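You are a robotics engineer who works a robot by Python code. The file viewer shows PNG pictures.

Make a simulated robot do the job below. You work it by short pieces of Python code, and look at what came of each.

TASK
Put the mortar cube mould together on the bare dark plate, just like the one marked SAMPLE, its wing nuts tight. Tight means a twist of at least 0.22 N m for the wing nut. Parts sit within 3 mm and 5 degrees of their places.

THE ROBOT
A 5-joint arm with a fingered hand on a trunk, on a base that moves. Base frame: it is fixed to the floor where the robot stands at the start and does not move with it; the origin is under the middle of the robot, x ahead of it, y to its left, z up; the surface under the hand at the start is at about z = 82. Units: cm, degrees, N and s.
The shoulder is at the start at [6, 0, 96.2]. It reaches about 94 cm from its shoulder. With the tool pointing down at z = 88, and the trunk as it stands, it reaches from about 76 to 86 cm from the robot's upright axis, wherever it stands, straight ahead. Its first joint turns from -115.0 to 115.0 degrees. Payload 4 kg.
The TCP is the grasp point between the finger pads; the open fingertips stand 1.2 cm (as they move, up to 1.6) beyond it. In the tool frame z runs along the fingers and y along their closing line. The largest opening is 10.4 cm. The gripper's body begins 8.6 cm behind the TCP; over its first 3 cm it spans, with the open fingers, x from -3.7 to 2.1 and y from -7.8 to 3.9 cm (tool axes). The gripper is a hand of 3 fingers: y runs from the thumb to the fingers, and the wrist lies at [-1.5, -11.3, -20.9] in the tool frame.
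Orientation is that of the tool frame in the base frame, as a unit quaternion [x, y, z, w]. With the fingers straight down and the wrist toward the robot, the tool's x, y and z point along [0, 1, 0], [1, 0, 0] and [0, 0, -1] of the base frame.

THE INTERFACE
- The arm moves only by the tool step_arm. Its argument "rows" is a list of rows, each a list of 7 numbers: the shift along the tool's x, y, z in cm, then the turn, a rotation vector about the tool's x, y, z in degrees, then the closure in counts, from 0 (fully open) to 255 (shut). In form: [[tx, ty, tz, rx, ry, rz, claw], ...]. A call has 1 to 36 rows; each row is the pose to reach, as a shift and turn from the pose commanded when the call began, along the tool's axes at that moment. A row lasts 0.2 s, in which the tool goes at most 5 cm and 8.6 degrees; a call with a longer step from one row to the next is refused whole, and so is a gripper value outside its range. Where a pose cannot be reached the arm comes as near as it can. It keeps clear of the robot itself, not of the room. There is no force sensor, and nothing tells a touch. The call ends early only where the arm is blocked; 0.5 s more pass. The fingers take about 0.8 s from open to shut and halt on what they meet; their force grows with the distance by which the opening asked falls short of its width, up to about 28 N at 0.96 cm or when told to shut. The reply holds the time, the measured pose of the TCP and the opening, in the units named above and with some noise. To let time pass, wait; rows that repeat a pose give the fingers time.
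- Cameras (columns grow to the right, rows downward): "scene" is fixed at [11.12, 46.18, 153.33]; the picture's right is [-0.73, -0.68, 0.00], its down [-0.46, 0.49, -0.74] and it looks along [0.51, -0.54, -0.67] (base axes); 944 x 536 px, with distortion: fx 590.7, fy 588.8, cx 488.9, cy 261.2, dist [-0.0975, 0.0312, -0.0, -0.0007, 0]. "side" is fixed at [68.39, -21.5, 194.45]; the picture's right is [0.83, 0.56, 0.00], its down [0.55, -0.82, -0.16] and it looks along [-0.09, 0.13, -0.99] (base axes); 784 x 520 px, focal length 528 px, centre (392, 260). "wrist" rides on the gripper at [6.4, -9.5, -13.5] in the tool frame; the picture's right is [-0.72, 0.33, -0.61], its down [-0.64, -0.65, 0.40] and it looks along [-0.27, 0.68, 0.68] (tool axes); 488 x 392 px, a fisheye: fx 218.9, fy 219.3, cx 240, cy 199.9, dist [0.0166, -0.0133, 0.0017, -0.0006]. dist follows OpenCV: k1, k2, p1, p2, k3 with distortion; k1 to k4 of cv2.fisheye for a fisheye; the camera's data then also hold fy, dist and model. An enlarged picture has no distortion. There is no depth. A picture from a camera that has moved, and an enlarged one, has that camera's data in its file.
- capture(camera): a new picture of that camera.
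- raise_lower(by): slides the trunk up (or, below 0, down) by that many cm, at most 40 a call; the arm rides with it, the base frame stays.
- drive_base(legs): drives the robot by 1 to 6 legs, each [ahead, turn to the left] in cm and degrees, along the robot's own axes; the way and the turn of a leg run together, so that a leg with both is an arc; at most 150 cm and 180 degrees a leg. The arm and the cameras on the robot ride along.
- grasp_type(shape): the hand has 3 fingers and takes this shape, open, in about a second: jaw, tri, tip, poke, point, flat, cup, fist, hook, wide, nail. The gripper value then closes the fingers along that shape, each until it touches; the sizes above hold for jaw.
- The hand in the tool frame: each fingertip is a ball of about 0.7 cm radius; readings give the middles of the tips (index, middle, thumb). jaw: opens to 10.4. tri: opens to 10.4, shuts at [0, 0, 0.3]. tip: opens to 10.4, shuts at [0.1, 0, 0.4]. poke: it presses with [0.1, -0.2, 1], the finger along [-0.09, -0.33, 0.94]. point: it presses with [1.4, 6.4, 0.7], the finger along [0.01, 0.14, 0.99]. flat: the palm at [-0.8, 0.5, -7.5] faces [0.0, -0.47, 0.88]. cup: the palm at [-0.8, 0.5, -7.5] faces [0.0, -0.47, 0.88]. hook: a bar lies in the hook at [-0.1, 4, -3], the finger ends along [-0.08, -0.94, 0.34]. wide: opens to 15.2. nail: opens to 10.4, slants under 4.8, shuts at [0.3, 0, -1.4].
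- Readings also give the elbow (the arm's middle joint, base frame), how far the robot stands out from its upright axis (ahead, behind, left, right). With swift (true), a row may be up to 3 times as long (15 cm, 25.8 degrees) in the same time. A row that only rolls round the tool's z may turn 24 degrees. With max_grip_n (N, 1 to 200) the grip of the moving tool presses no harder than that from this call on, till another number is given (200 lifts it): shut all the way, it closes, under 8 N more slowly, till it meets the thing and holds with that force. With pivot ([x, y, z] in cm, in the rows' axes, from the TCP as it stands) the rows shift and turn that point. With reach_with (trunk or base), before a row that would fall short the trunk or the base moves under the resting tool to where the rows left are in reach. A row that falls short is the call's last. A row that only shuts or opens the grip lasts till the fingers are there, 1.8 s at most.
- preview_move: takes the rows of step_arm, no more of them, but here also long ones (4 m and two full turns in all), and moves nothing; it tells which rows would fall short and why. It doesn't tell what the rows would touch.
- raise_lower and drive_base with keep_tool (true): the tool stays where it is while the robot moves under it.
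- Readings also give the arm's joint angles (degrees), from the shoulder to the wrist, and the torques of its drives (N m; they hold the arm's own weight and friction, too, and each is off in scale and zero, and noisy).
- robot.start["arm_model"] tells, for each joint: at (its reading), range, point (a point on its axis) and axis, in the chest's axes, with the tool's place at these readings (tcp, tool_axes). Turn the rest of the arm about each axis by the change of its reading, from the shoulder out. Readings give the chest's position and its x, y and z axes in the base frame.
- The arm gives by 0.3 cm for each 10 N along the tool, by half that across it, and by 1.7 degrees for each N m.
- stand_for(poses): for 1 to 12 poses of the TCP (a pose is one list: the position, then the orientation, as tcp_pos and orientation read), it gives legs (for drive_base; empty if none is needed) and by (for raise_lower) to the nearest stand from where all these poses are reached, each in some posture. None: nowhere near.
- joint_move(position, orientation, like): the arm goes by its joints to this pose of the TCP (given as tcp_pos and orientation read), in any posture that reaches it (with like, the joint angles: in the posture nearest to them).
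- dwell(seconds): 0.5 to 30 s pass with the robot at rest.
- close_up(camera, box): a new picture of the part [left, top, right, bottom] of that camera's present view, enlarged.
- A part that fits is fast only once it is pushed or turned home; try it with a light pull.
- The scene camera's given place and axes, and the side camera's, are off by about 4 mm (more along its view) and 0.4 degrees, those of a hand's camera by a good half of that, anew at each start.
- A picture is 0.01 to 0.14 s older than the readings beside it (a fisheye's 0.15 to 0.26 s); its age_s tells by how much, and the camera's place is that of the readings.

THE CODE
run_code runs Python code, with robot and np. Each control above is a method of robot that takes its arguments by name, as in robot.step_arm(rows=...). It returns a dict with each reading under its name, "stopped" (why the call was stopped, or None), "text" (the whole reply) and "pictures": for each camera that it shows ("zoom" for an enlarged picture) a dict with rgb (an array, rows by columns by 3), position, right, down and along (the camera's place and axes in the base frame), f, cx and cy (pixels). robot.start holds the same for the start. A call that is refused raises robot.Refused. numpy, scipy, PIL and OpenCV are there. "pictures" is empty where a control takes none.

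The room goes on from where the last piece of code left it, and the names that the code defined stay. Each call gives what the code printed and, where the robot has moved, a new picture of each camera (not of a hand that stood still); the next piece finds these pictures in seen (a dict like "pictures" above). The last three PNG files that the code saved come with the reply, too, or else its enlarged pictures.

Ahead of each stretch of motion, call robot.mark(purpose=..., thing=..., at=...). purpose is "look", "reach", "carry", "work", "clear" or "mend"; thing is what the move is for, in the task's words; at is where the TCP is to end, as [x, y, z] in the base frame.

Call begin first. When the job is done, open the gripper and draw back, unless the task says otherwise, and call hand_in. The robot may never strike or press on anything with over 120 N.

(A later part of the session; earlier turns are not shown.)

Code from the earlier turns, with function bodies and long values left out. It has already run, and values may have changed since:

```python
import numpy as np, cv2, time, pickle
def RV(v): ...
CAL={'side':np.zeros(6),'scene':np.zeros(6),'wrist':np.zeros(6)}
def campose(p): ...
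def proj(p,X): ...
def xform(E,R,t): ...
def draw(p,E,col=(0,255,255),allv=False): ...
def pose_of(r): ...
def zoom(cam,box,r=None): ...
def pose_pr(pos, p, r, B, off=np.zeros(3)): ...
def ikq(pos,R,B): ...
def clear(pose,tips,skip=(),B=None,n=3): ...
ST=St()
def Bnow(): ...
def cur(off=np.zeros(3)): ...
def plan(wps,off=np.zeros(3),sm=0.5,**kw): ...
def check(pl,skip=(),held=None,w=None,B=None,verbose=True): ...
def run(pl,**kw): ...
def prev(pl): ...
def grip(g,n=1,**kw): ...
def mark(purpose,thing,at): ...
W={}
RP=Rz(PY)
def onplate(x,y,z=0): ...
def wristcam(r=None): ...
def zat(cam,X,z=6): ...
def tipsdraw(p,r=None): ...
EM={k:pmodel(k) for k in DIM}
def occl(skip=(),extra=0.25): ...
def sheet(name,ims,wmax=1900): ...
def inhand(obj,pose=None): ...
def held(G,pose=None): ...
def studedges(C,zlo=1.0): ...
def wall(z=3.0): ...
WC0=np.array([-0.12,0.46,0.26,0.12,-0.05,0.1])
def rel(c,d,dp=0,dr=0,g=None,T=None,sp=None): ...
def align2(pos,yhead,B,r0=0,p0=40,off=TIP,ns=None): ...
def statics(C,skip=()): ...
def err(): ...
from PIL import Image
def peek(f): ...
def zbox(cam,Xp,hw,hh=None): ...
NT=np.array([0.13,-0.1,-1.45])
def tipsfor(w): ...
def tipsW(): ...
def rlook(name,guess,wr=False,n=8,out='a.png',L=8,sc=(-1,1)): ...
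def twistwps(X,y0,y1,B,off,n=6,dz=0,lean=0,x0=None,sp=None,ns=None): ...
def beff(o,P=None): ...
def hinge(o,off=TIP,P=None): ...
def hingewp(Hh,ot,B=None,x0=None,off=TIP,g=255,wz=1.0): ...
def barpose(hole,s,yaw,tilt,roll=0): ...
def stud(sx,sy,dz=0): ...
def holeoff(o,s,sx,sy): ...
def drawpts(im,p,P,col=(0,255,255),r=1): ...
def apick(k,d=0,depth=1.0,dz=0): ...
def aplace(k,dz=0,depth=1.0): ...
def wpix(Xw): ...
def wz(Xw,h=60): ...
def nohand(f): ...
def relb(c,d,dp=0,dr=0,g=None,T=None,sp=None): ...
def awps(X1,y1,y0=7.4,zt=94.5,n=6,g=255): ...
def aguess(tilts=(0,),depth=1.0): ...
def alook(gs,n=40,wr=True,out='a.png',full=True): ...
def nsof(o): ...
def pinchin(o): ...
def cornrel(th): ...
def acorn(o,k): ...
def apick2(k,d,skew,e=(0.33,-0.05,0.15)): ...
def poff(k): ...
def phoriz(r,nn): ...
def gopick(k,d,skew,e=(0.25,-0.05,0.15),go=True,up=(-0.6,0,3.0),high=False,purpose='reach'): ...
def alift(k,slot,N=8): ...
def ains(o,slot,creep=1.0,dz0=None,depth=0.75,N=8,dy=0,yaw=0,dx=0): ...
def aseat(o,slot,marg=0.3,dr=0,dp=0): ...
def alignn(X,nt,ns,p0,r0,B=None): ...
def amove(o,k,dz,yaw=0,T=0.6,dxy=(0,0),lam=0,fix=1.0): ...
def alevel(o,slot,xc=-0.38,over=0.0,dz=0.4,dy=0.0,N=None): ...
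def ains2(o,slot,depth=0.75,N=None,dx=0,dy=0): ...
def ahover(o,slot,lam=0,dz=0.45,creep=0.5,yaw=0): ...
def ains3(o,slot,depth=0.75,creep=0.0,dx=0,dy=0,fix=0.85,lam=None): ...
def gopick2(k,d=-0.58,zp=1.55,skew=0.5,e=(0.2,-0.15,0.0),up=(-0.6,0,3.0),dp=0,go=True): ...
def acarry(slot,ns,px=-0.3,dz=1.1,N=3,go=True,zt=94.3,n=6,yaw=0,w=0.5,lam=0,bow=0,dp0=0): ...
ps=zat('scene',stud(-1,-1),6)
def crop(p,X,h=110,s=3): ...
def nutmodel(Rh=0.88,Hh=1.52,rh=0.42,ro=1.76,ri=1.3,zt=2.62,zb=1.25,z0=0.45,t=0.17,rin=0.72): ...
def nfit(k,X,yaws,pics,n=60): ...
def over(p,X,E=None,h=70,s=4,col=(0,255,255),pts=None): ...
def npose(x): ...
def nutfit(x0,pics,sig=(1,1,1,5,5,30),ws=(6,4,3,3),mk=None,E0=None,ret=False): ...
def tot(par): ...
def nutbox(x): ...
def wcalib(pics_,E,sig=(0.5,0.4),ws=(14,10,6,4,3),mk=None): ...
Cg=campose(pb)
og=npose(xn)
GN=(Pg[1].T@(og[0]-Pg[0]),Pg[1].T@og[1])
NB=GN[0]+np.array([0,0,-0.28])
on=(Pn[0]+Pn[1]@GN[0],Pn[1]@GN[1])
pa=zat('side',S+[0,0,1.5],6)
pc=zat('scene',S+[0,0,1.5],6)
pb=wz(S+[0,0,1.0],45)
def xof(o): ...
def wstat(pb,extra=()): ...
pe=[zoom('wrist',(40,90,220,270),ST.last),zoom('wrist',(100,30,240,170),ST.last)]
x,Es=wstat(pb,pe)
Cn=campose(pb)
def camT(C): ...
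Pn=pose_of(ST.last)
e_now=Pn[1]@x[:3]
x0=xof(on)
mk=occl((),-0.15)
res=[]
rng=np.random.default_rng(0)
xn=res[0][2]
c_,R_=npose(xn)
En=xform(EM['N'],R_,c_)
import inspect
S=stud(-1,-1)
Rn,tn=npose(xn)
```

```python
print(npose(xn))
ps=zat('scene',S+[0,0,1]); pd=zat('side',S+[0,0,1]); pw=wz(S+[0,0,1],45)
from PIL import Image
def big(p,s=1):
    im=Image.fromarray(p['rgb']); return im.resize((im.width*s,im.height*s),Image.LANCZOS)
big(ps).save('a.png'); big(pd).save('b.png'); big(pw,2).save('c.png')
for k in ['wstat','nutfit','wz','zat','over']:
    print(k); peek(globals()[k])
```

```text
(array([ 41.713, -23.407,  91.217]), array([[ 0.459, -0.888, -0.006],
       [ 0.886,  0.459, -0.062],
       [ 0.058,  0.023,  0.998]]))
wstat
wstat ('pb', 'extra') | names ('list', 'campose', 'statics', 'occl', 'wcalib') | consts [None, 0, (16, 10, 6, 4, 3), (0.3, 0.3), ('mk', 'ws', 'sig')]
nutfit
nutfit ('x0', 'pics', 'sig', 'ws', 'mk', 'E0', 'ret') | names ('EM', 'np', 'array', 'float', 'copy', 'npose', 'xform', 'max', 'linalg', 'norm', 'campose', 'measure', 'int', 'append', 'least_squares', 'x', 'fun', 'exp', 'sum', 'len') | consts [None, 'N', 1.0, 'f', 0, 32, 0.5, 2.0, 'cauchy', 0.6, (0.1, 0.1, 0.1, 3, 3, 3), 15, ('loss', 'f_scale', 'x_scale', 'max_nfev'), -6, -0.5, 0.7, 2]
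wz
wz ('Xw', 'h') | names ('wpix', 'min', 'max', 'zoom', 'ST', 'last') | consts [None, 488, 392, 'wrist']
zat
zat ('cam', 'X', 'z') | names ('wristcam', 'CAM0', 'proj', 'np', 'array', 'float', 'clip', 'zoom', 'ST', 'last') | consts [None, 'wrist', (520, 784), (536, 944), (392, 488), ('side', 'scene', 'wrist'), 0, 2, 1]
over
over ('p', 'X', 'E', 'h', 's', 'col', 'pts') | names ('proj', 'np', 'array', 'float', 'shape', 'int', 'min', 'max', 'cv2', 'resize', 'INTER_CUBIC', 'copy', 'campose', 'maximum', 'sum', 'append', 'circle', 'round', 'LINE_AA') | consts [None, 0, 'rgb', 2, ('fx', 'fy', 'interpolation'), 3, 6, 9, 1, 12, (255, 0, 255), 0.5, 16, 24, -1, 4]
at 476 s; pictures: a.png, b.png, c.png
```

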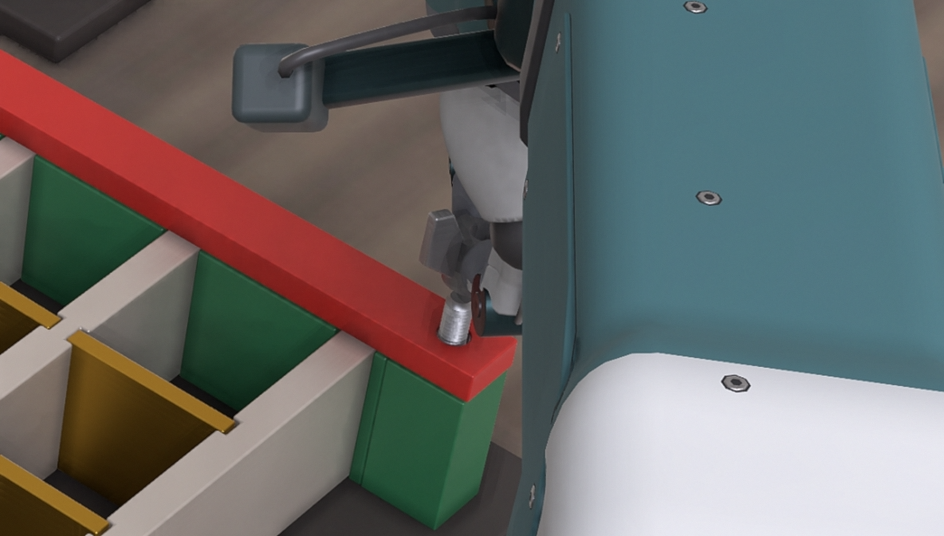

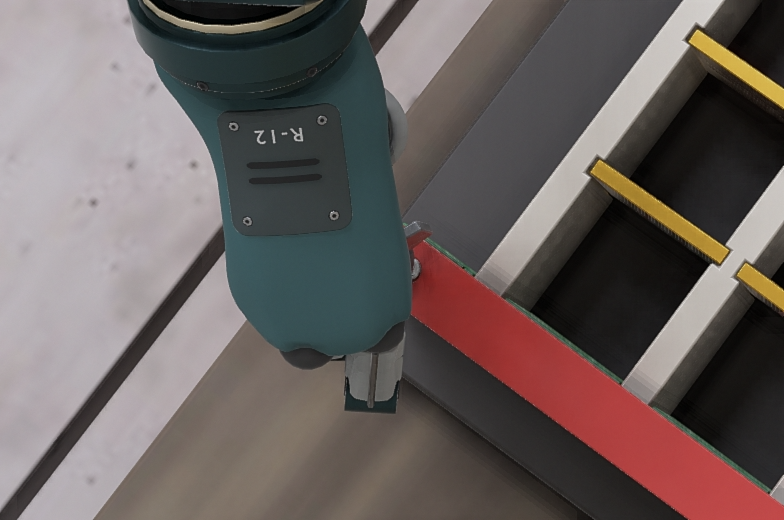

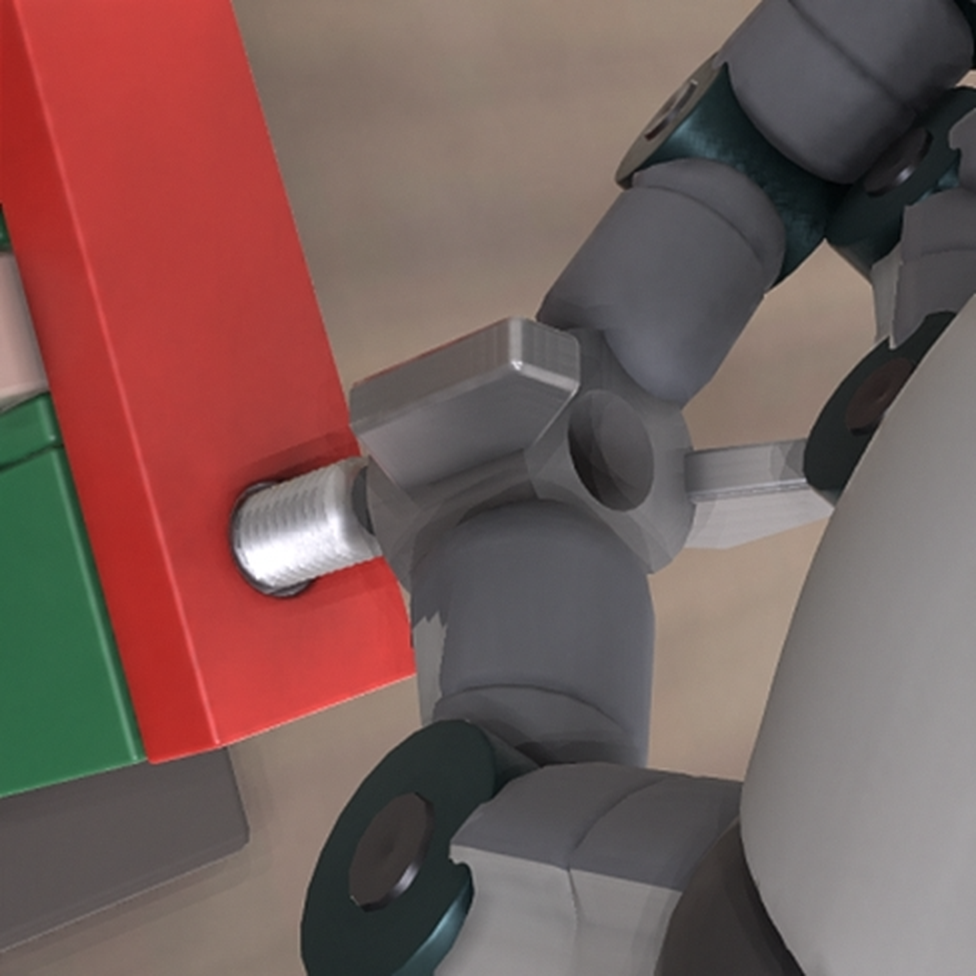

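```python
from scipy.optimize import least_squares
tn,Rn=npose(xn)
c=cur(NB); print(c)
B=Bnow()
P0,R0=ST.cmd
ax_t=R0.T@Rn[:,2]; wx_t=R0.T@Rn[:,0]
print('nut axis in tool',ax_t)
tgt=np.array(c[:3])+(S+[0,0,0.25]-tn)
def f(x):
    P,R=pose_pr(tgt,x[0],x[1],B,NB)[:2]
    return (R@ax_t)[:2]
s=least_squares(f,[c[3],c[4]]); print(s.x,s.fun)
P,R=pose_pr(tgt,s.x[0],s.x[1],B,NB)[:2]
print(R@wx_t, np.degrees(np.arctan2(*(R@wx_t)[1::-1])))
print(tgt)
```

```text
[ 41.896 -23.025  91.155  37.269  -7.997]
nut axis in tool [-0.126  0.045 -0.991]
[ 40.167 -11.27 ] [0. 0.]
[ 0.414  0.91  -0.   ] 65.54189712025514
[ 42.128 -22.943  90.643]
at 476 s; pictures: none, as the robot has not moved
```

```python
mark('carry','wing nut',list(P))
pl=plan([[*tgt,s.x[0],s.x[1],255,-0.8]],off=NB)
check(pl,skip=('sNR',))
r=run(pl)
print(r['tcp_pos'],r['fingertips'],r['joint torques'])
ps=zat('scene',S+[0,0,1]); pd=zat('side',S+[0,0,1]); pw=wz(S+[0,0,1],45)
big(ps).save('a.png'); big(pd).save('b.png'); big(pw,2).save('c.png')
```

```text
rows 7 joint margin 37.1 q_end [ 45.946  53.784  45.924  40.129 -11.27 ] hand [(2.18, 'R2', 6), (3.19, 'G2', 6), (3.53, 'WA', 6), (6.36, 'aNR', 6)] held []
t 478.3 tcp [ 41.96 -23.46  90.92] err [0.108 0.007 0.422] [-0.019  0.423  0.411] w 1.06 q [ 45.9  54.   44.9  41.2 -11.8] tq [  1.04 -24.28  -8.35  -0.82   0.04] B [ -4.642  43.864  96.164 -12.996] tips [[0.31, 1.18, -1.33], [-0.9, -0.28, -5.71], [0.18, -1.46, -1.51]]
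[41.96, -23.46, 90.92] [[0.31, 1.18, -1.33], [-0.9, -0.28, -5.71], [0.18, -1.46, -1.51]] [1.04, -24.28, -0.03, -8.35, 0.05, -0.82, 0.04]
at 478 s; pictures: scene, wrist, side, a.png, b.png, c.png
```

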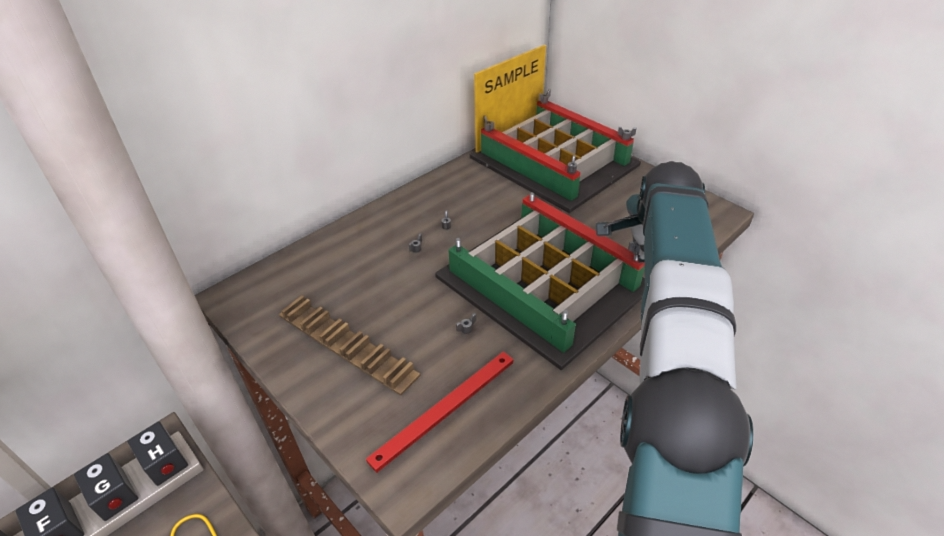

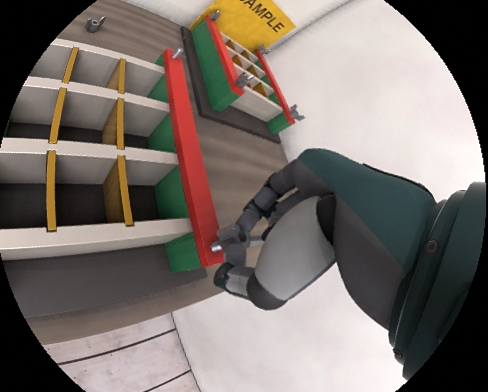

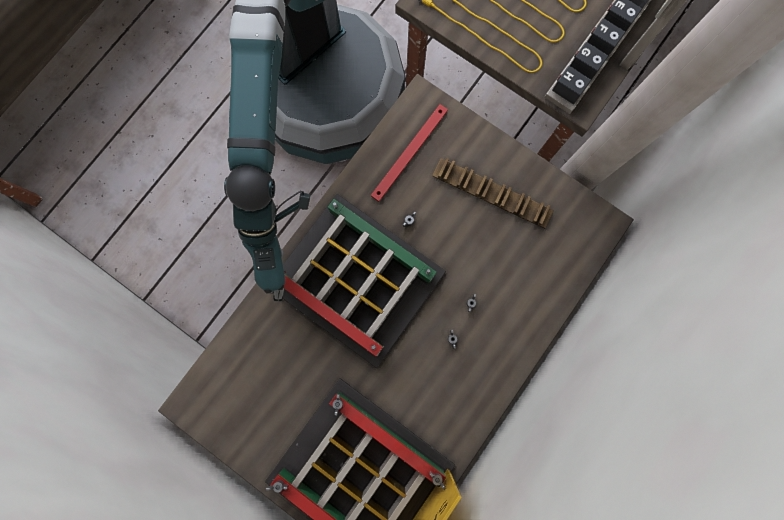

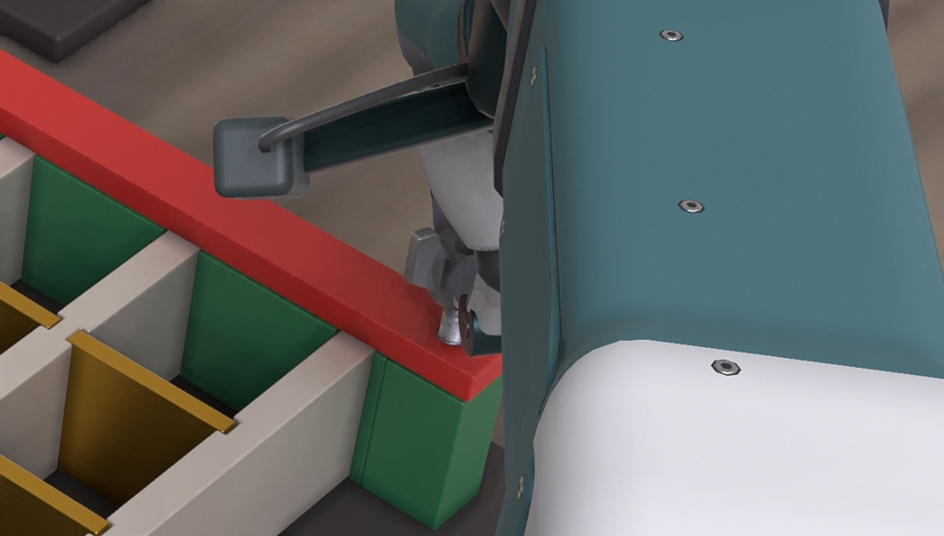

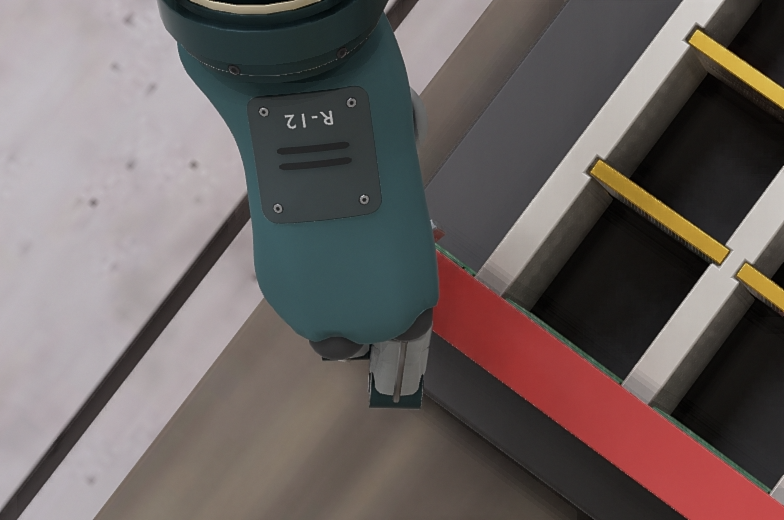

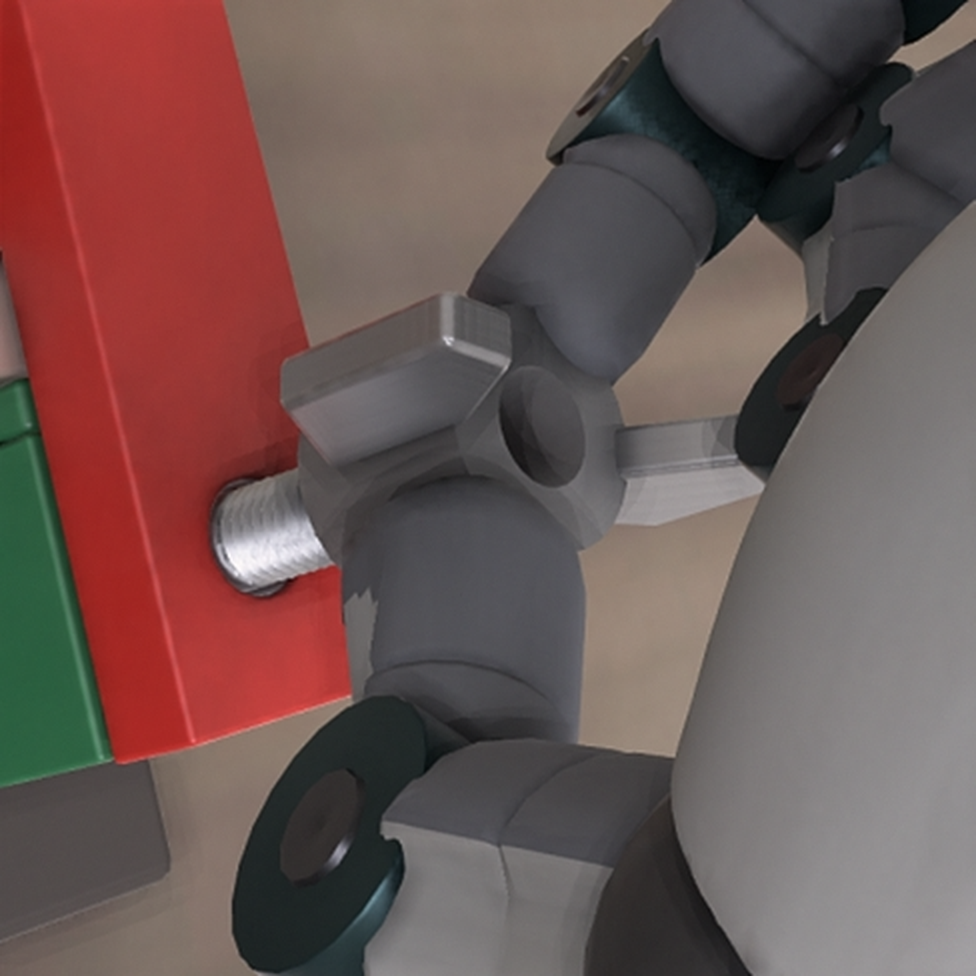

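```python
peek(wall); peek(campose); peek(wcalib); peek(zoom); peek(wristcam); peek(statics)
print(WC0)
print(pw.keys(), {k:pw[k] for k in pw if k!='rgb'})
print(type(pb), pb.keys() if isinstance(pb,dict) else len(pb))
```

```text
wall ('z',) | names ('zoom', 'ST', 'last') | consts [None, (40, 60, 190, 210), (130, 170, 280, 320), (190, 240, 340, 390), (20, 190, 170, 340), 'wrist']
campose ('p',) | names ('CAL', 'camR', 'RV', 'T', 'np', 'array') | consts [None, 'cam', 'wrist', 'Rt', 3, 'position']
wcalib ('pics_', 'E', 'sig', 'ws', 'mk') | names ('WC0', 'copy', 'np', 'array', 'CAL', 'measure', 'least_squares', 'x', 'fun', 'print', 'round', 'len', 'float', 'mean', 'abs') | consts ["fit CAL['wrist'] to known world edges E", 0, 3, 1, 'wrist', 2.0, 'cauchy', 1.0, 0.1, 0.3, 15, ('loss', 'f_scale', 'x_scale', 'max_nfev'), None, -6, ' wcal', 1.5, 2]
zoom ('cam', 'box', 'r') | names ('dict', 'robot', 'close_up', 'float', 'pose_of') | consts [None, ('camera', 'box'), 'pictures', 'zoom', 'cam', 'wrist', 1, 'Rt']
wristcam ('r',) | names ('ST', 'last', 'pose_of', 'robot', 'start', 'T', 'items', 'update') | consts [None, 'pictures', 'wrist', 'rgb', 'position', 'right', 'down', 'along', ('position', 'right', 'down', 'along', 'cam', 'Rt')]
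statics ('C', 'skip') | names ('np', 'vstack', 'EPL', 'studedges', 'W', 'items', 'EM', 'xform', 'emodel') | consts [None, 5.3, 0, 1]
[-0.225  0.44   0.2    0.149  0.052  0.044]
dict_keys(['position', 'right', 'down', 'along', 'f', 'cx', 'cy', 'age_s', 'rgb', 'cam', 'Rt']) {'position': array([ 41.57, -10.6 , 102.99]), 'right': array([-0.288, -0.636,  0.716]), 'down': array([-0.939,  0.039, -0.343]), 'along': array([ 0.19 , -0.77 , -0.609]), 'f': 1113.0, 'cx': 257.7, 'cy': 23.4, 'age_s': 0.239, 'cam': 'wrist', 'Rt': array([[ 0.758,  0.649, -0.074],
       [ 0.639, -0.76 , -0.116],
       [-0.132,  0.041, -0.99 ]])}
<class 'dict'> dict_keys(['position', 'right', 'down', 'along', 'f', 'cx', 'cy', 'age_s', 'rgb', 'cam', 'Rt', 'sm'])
at 478 s; pictures: none, as the robot has not moved
```

```python
def nutmeas(S,x0,multi=True,show=True,cams=('scene','side'),tries=None,sig=(0.5,0.5,0.5,4,4,10)):
    pbs=wall()
    pw_=wz(S+[0,0,1],45)
    x=wstat(pbs[0],pbs[1:]+[pw_]); WC0[:]=x
    ps_=[zat(c_,S+[0,0,1]) for c_ in cams]
    mk=occl((),-0.15)
    best=None
    starts=[np.zeros(6)] if not multi else [np.zeros(6)]+[np.array(d+[0,0,0]) for d in ([.15,0,0],[-.15,0,0],[0,.15,0],[0,-.15,0],[0,0,.15],[0,0,-.15])]
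    res=[]
    for d in starts:
        out=nutfit(np.array(x0)+d,[pw_]+ps_,sig=sig,mk=mk,ret=True)
        res.append(out)
    return res,[pw_]+ps_
res,pp=nutmeas(S,[*(S+[0,0,0.25]),0,0,65.5])
for o in res: print(o)
```

```text
wcal [-0.285  0.453  0.315  0.197  0.188  0.26 ] 1296 0.91
Traceback (most recent call last):
  File "code215", line 14, in <module>
    res,pp=nutmeas(S,[*(S+[0,0,0.25]),0,0,65.5])
           ~~~~~~~^^^^^^^^^^^^^^^^^^^^^^^^^^^^^^
  File "code215", line 4, in nutmeas
    x=wstat(pbs[0],pbs[1:]+[pw_]); WC0[:]=x
                                   ~~~^^^
ValueError: setting an array element with a sequence. The requested array would exceed the maximum number of dimension of 1.
at 478 s; pictures: 1214_zoom.png, 1215_zoom.png, 1216_zoom.png
```

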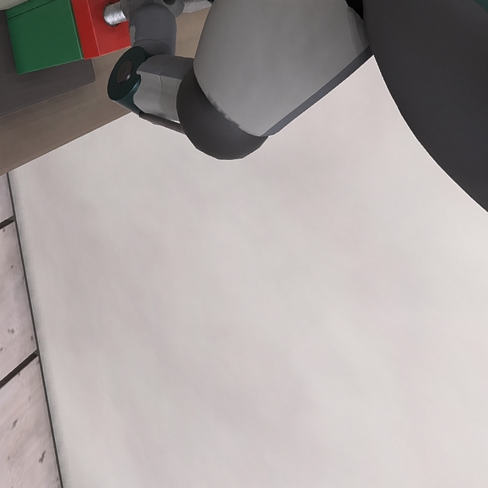

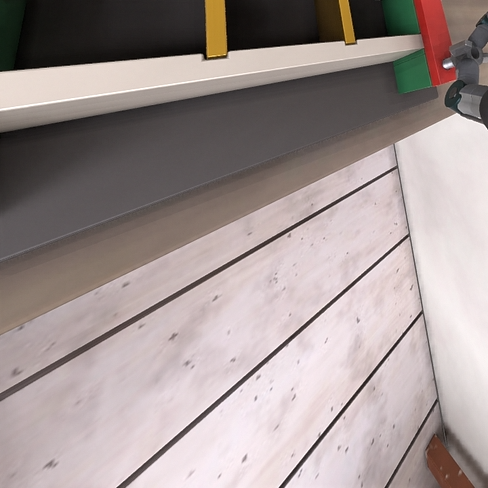

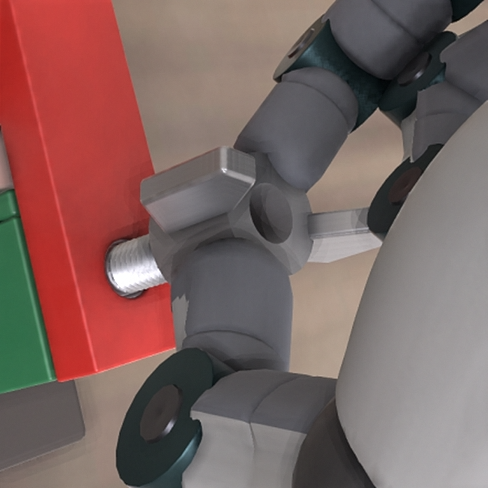

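```python
def nutmeas(S,x0,multi=True,cams=('scene','side'),sig=(0.5,0.5,0.5,4,4,10),boxes=None):
    pbs=[zoom('wrist',b,ST.last) for b in (boxes or [(40,60,190,210),(120,40,270,190),(130,170,280,320),(20,150,170,300)])]
    pw_=wz(S+[0,0,1],45)
    o=wstat(pbs[0],pbs[1:]+[pw_])
    x=[a for a in o if np.shape(a)==(6,)][0]
    WC0[:]=x
    ps_=[zat(c_,S+[0,0,1]) for c_ in cams]
    mk=occl((),-0.15)
    starts=[np.zeros(6)] if not multi else [np.zeros(6)]+[np.array(d+[0,0,0]) for d in ([.15,0,0],[-.15,0,0],[0,.15,0],[0,-.15,0],[0,0,.15],[0,0,-.15])]
    res=[]
    for d in starts:
        out=nutfit(np.array(x0)+d,[pw_]+ps_,sig=sig,mk=mk,ret=True)
        res.append(out)
    return res,[pw_]+ps_
res,pp=nutmeas(S,[*(S+[0,0,0.25]),0,0,65.5])
for o in res: print(o)
print(CAL['wrist'])
Image.fromarray(pp[0]['rgb']).save('a.png')
```

```text
wcal [-0.269  0.449  0.308  0.193  0.145  0.276] 1769 0.92
(array([ 42.019, -23.31 ,  90.72 ,  -0.344,  -0.587,  65.524]), np.float64(111.69681699344432), 163)
(array([ 42.018, -23.309,  90.722,  -0.364,  -0.578,  65.529]), np.float64(111.55571484366081), 162)
(array([ 41.732, -23.08 ,  90.956,   0.085,  -1.034,  67.918]), np.float64(53.32515183888303), 103)
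(array([ 42.018, -23.313,  90.718,  -0.344,  -0.562,  65.517]), np.float64(111.44495674114671), 163)
(array([ 42.019, -23.309,  90.721,  -0.348,  -0.588,  65.527]), np.float64(111.5319068711351), 163)
(array([ 42.018, -23.309,  90.721,  -0.351,  -0.573,  65.526]), np.float64(111.61041695311935), 163)
(array([ 42.019, -23.311,  90.719,  -0.342,  -0.579,  65.519]), np.float64(111.36403752240197), 163)
[-0.269  0.449  0.308  0.193  0.145  0.276]
at 478 s; pictures: a.png
```

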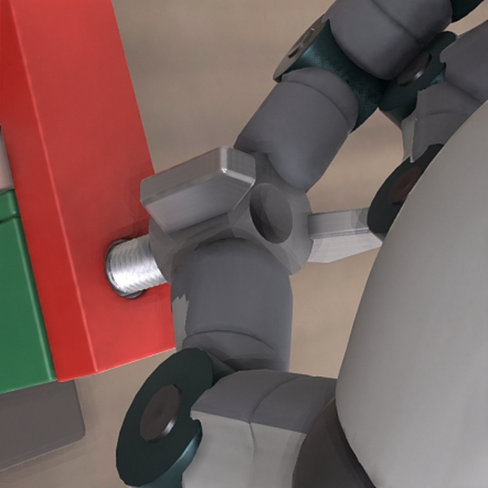

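```python
def bestfit(res): return max(res,key=lambda o:o[1])[0]
xn=bestfit(res); print(xn, RP.T@(xn[:3]-S) if np.shape(RP)==(3,3) else None)
def nutE(x):
    t,R=npose(x); return xform(EM['N'],R,t)
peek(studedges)
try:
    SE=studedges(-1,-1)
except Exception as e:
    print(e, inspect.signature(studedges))
```

```text
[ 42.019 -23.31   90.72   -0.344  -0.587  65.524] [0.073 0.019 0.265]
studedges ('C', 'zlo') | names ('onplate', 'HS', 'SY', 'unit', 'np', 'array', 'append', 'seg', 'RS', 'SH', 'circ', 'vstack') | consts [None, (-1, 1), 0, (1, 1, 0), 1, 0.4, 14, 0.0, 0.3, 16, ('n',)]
at 478 s; pictures: none, as the robot has not moved
```

```python
def shownut(x,pp,S,name='a.png'):
    ims=[]
    for p in pp:
        C=campose(p)[0] if np.shape(campose(p)[0])==(3,) else campose(p)[1]
        E=np.vstack([nutE(x),studedges(C,5.95)])
        h=150 if p['cam']=='wrist' else 60
        ims.append(over(p,S+[0,0,0.8],E,h=h,s=3 if p['cam']=='wrist' else 7))
    sheet(name,ims)
shownut(xn,pp,S)
```

```text
at 478 s; pictures: a.png
```

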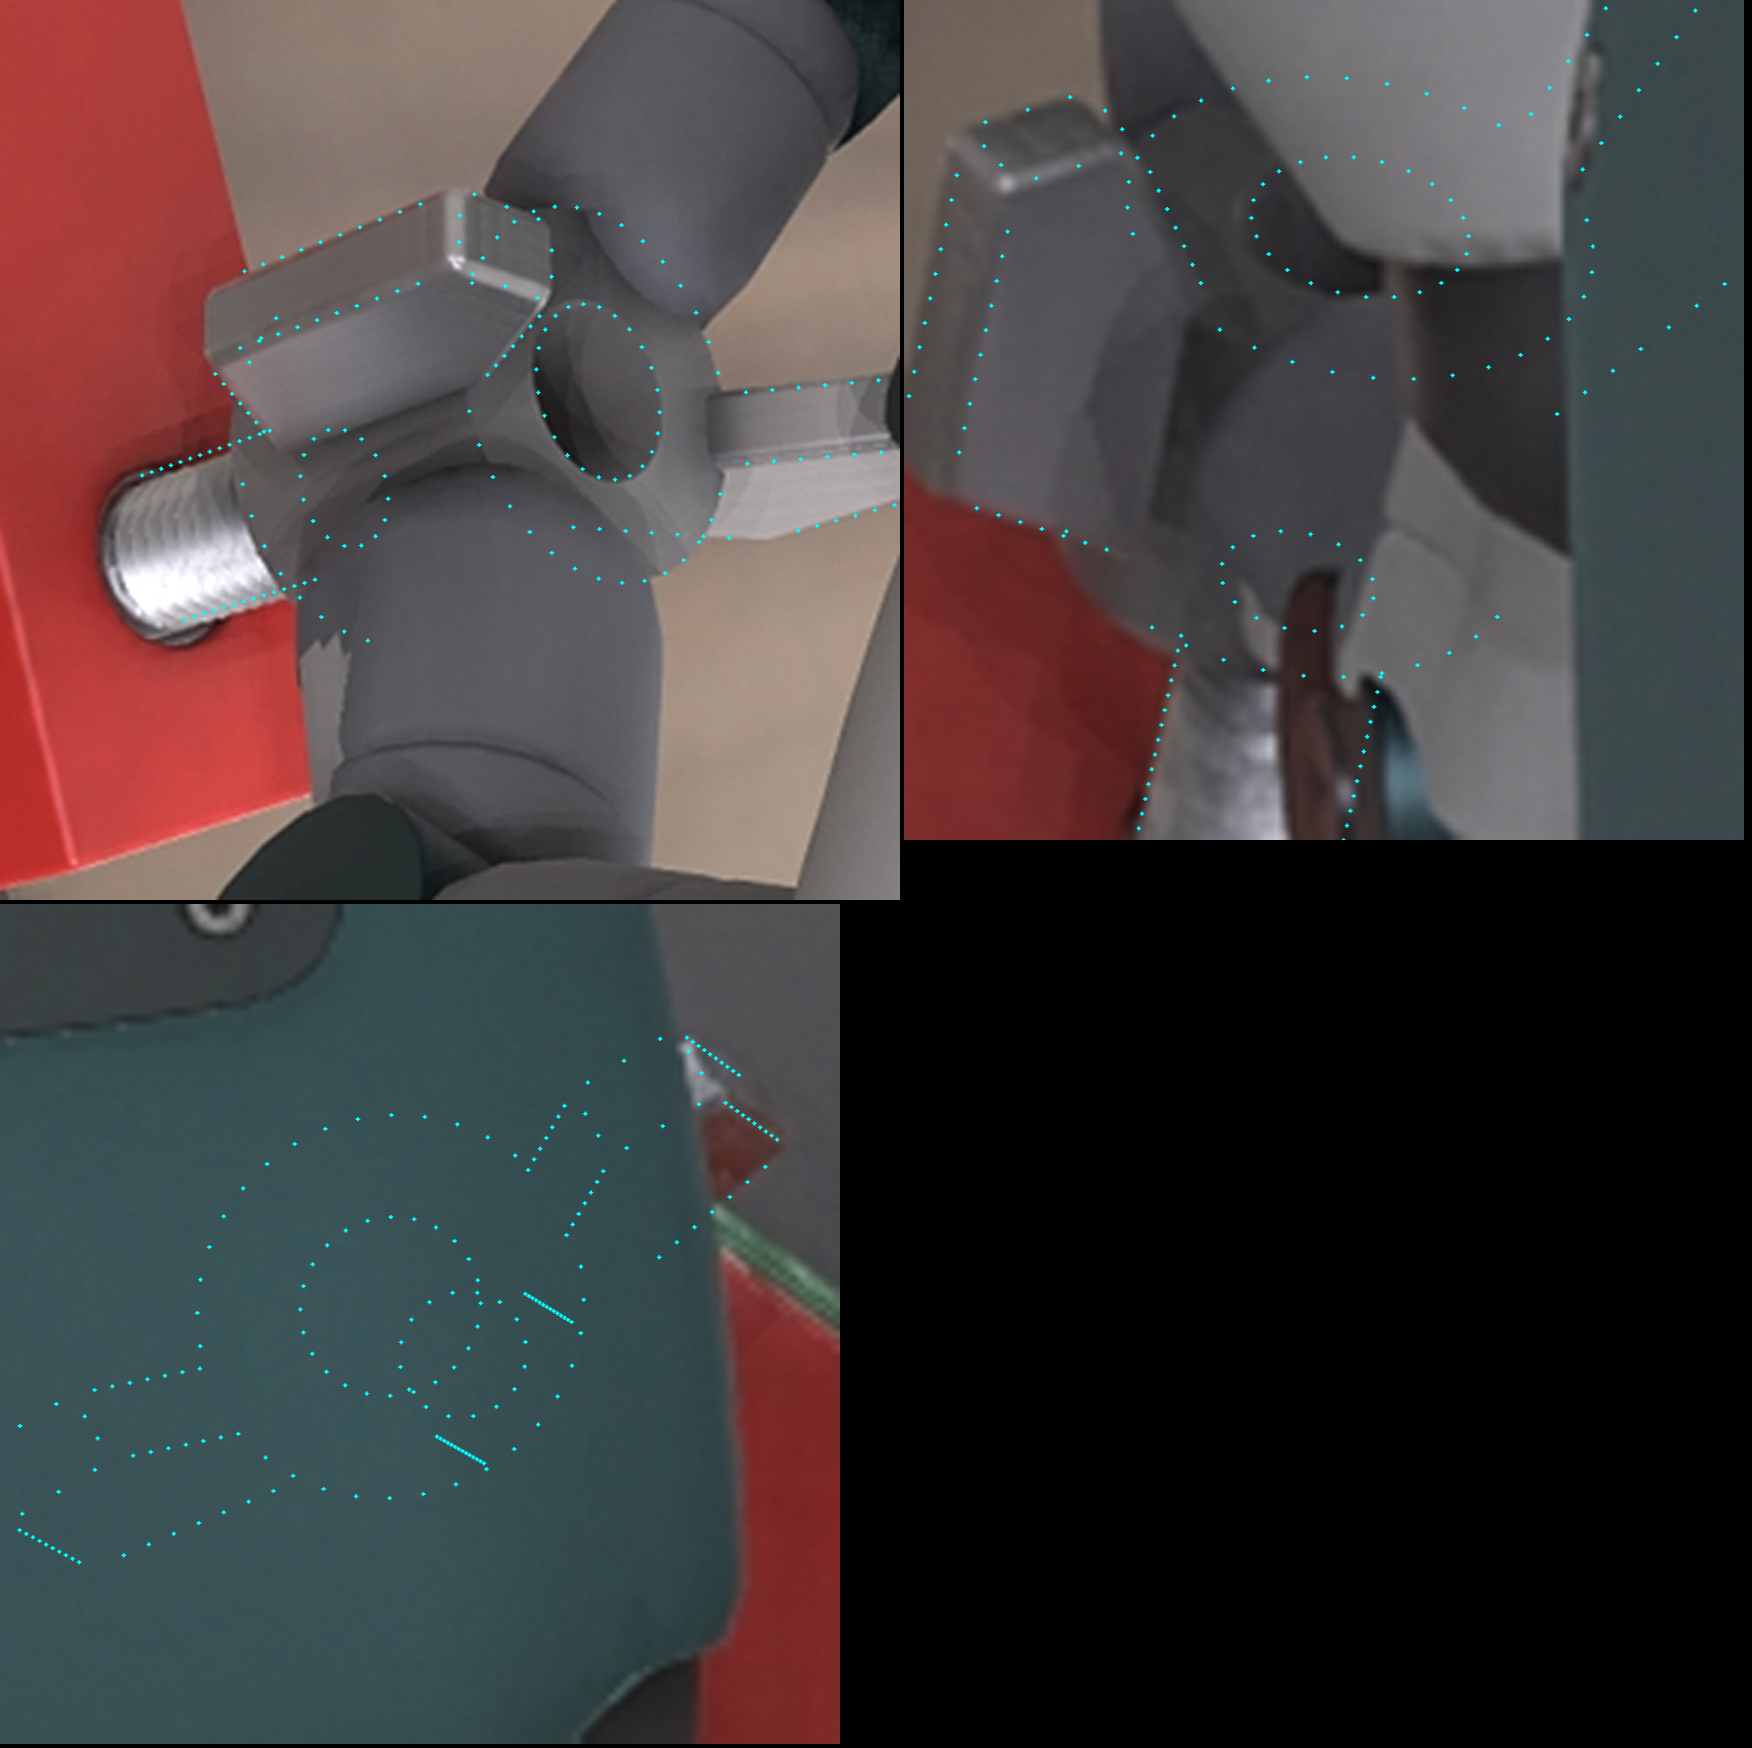

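```python
c=cur(NB)
pl=plan([rel(c,[-0.07,-0.02,-0.15],T=0.4),rel(c,[-0.07,-0.02,-0.6],T=0.8)],off=NB)
r=run(pl)
res,pp=nutmeas(S,[*(S+[0,0,-0.2]),0,0,65.5])
for o in res: print(np.round(o[0],2),round(o[1]),o[2])
xn=bestfit(res); print(RP.T@(xn[:3]-S))
shownut(xn,pp,S)
```

```text
t 480.4 tcp [ 41.97 -23.4   90.18] err [0.189 0.084 0.282] [-0.018  0.423  0.463] w 1.06 q [ 45.9  53.9  46.1  40.1 -11.8] tq [ -0.03 -24.12  -8.63  -0.7    0.12] B [ -4.642  43.863  96.164 -12.996] tips [[0.31, 1.18, -1.33], [-0.9, -0.28, -5.71], [0.18, -1.46, -1.51]]
 wcal [-0.178  0.481  0.298  0.136 -0.012  0.229] 1700 0.93
[ 41.86 -23.    90.34   0.09  -0.13  66.47] 91 139
[ 42.08 -23.61  89.99   0.87   2.67  66.32] 46 97
[ 41.85 -23.01  90.34  -0.09  -0.    66.45] 90 139
[ 41.85 -23.01  90.34  -0.27   0.2   66.48] 90 139
[ 41.78 -22.99  90.63  -0.28   1.71  65.65] 55 113
[ 41.9  -23.03  90.66  -2.21  -0.81  67.63] 59 113
[ 41.85 -23.01  90.34  -0.28   0.18  66.47] 90 139
[-0.101  0.325 -0.114]
at 480 s; pictures: scene, wrist, side, a.png
```

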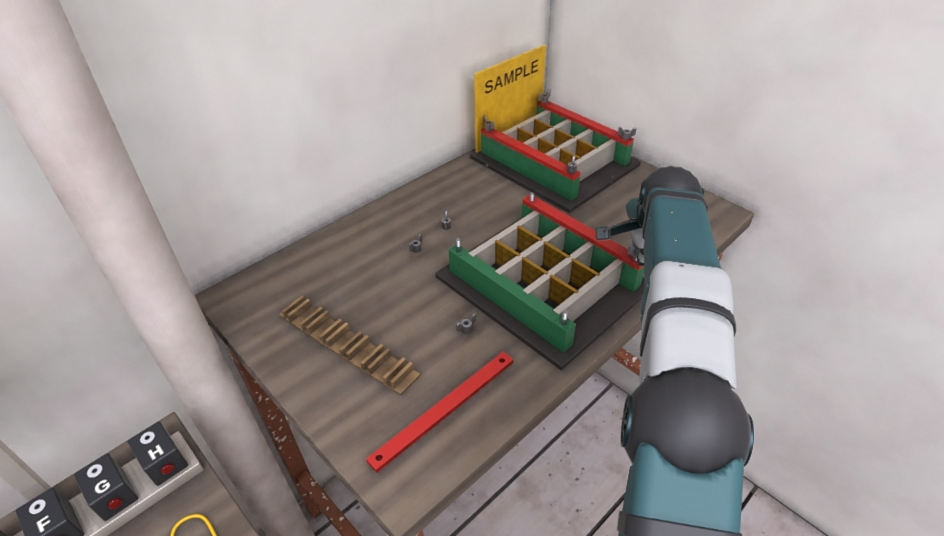

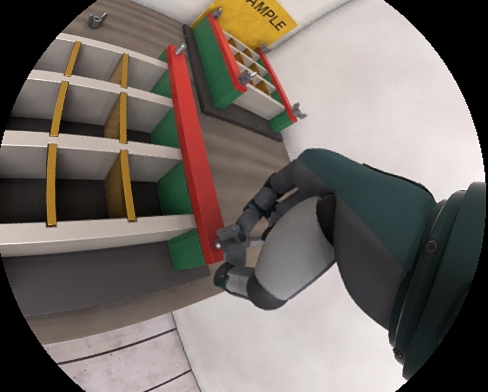

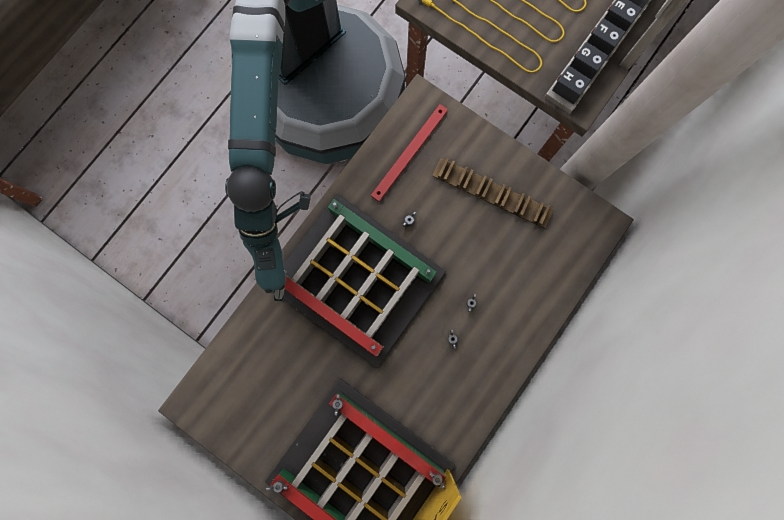

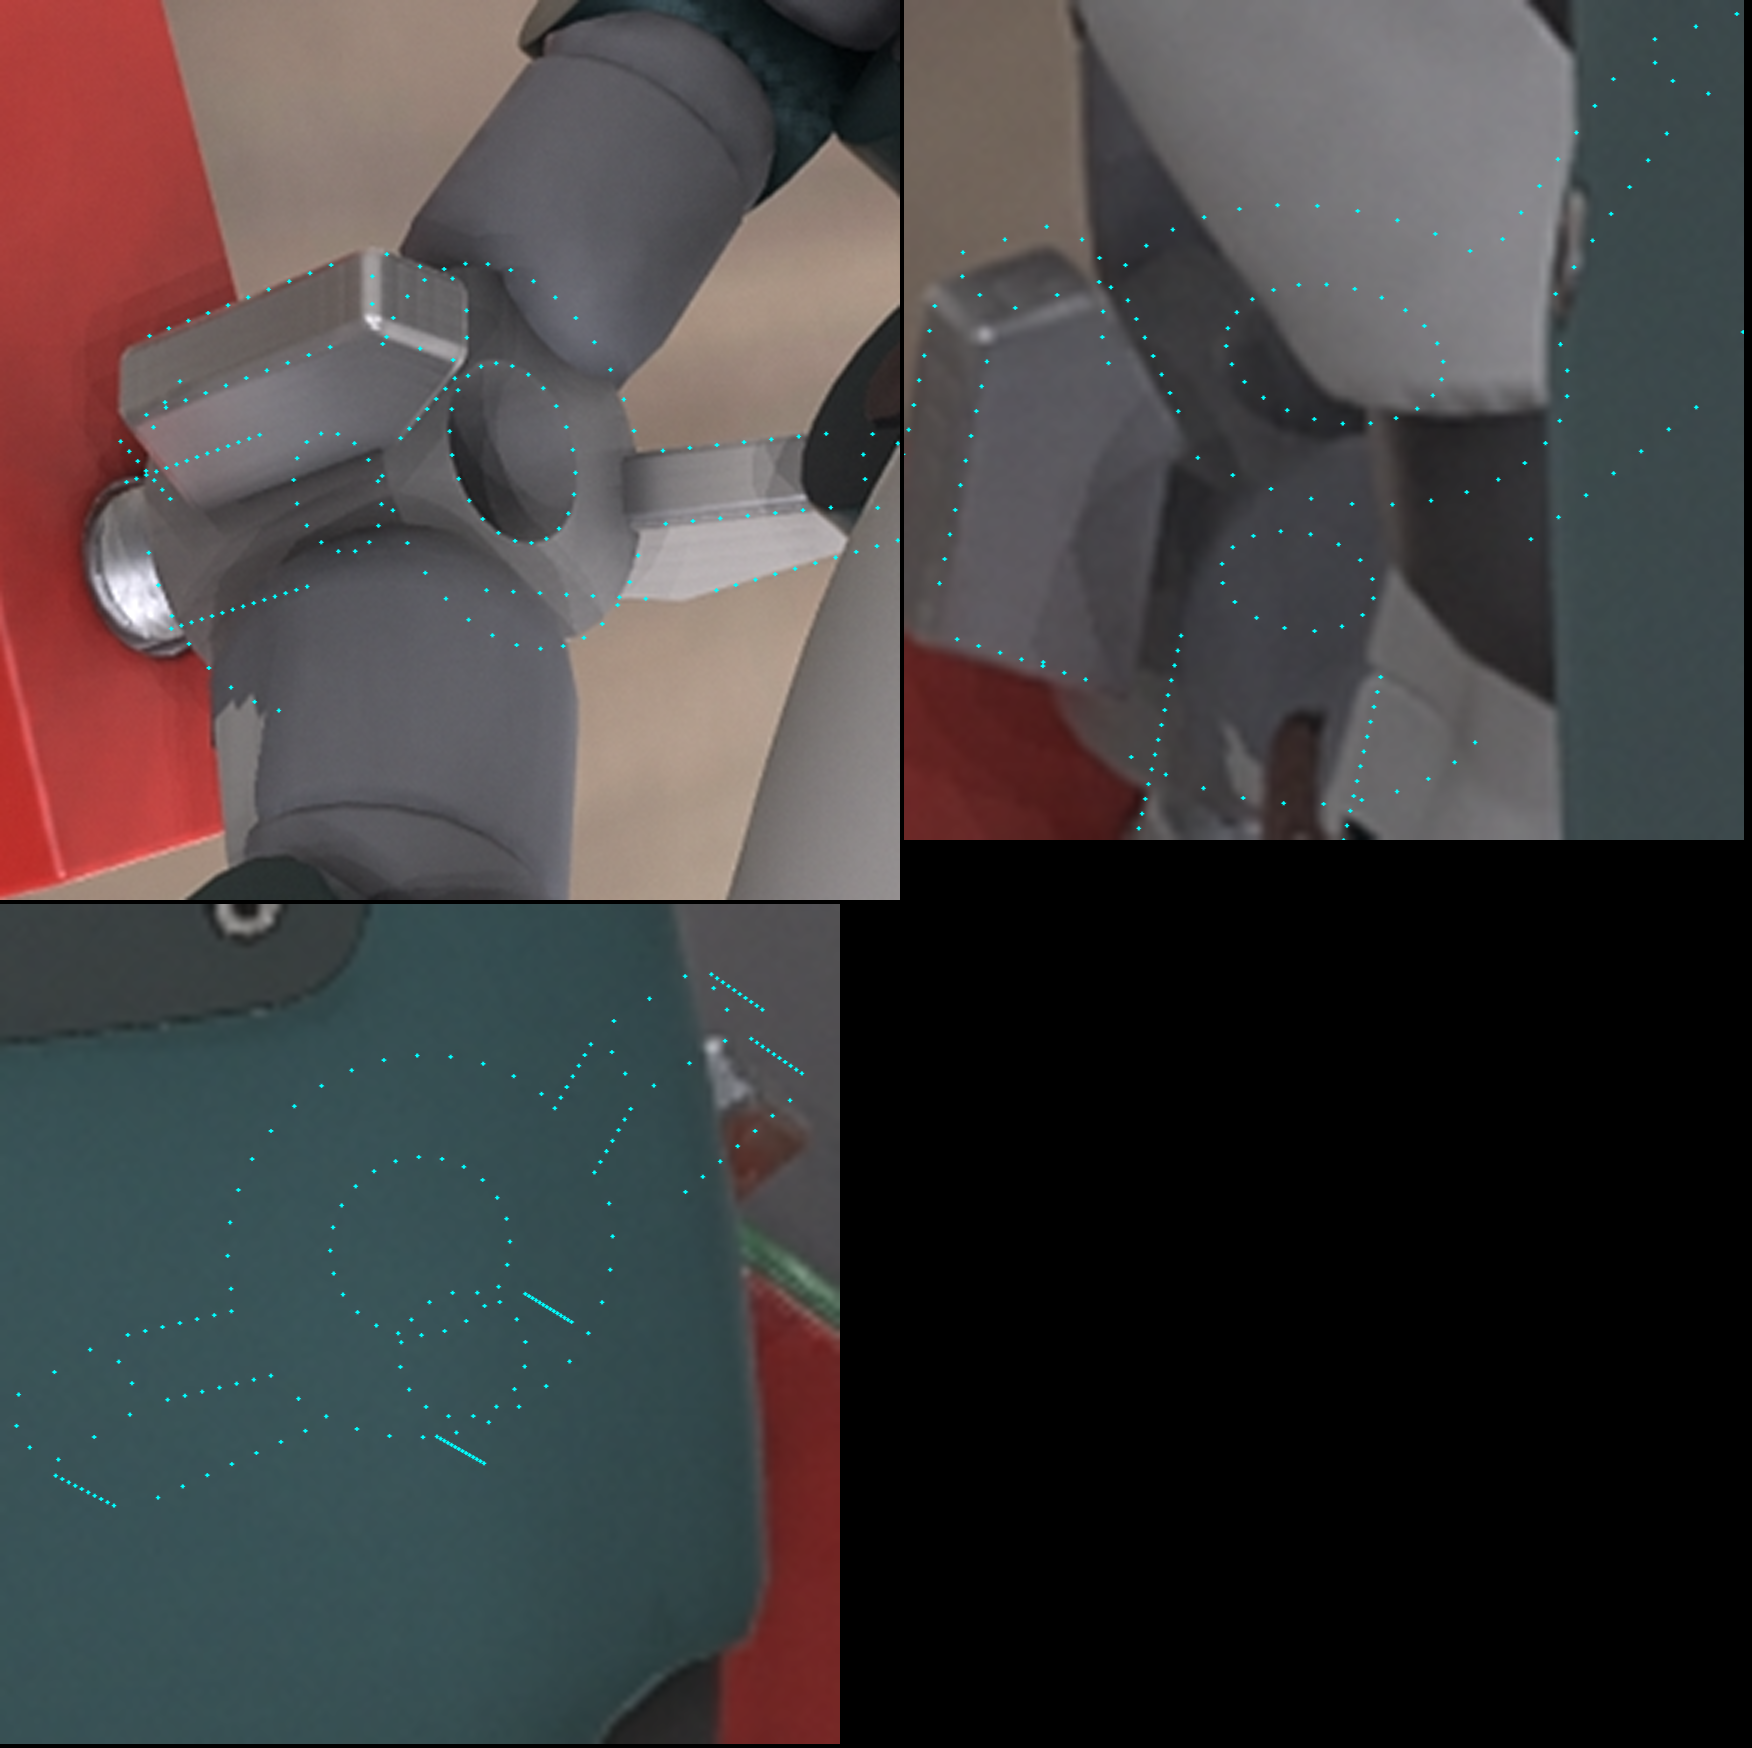

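```python
mk=occl((),-0.15)
res=[nutfit(np.array([*(S+[0,0,dz]),0,0,65.5]),pp,sig=(0.5,0.5,0.5,4,4,10),mk=mk,ret=True) for dz in(-0.35,-0.42,-0.5)]
for o in res: print(np.round(o[0],2),round(o[1]),o[2])
xn=bestfit(res); print(RP.T@(xn[:3]-S))
shownut(xn,pp,S)
```

```text
[ 41.85 -23.01  90.33  -0.27   0.21  66.47] 90 139
[ 41.85 -23.01  90.33  -0.27   0.22  66.46] 89 140
[ 41.85 -23.01  90.34  -0.23   0.22  66.49] 90 141
[-0.112  0.312 -0.12 ]
at 480 s; pictures: a.png
```

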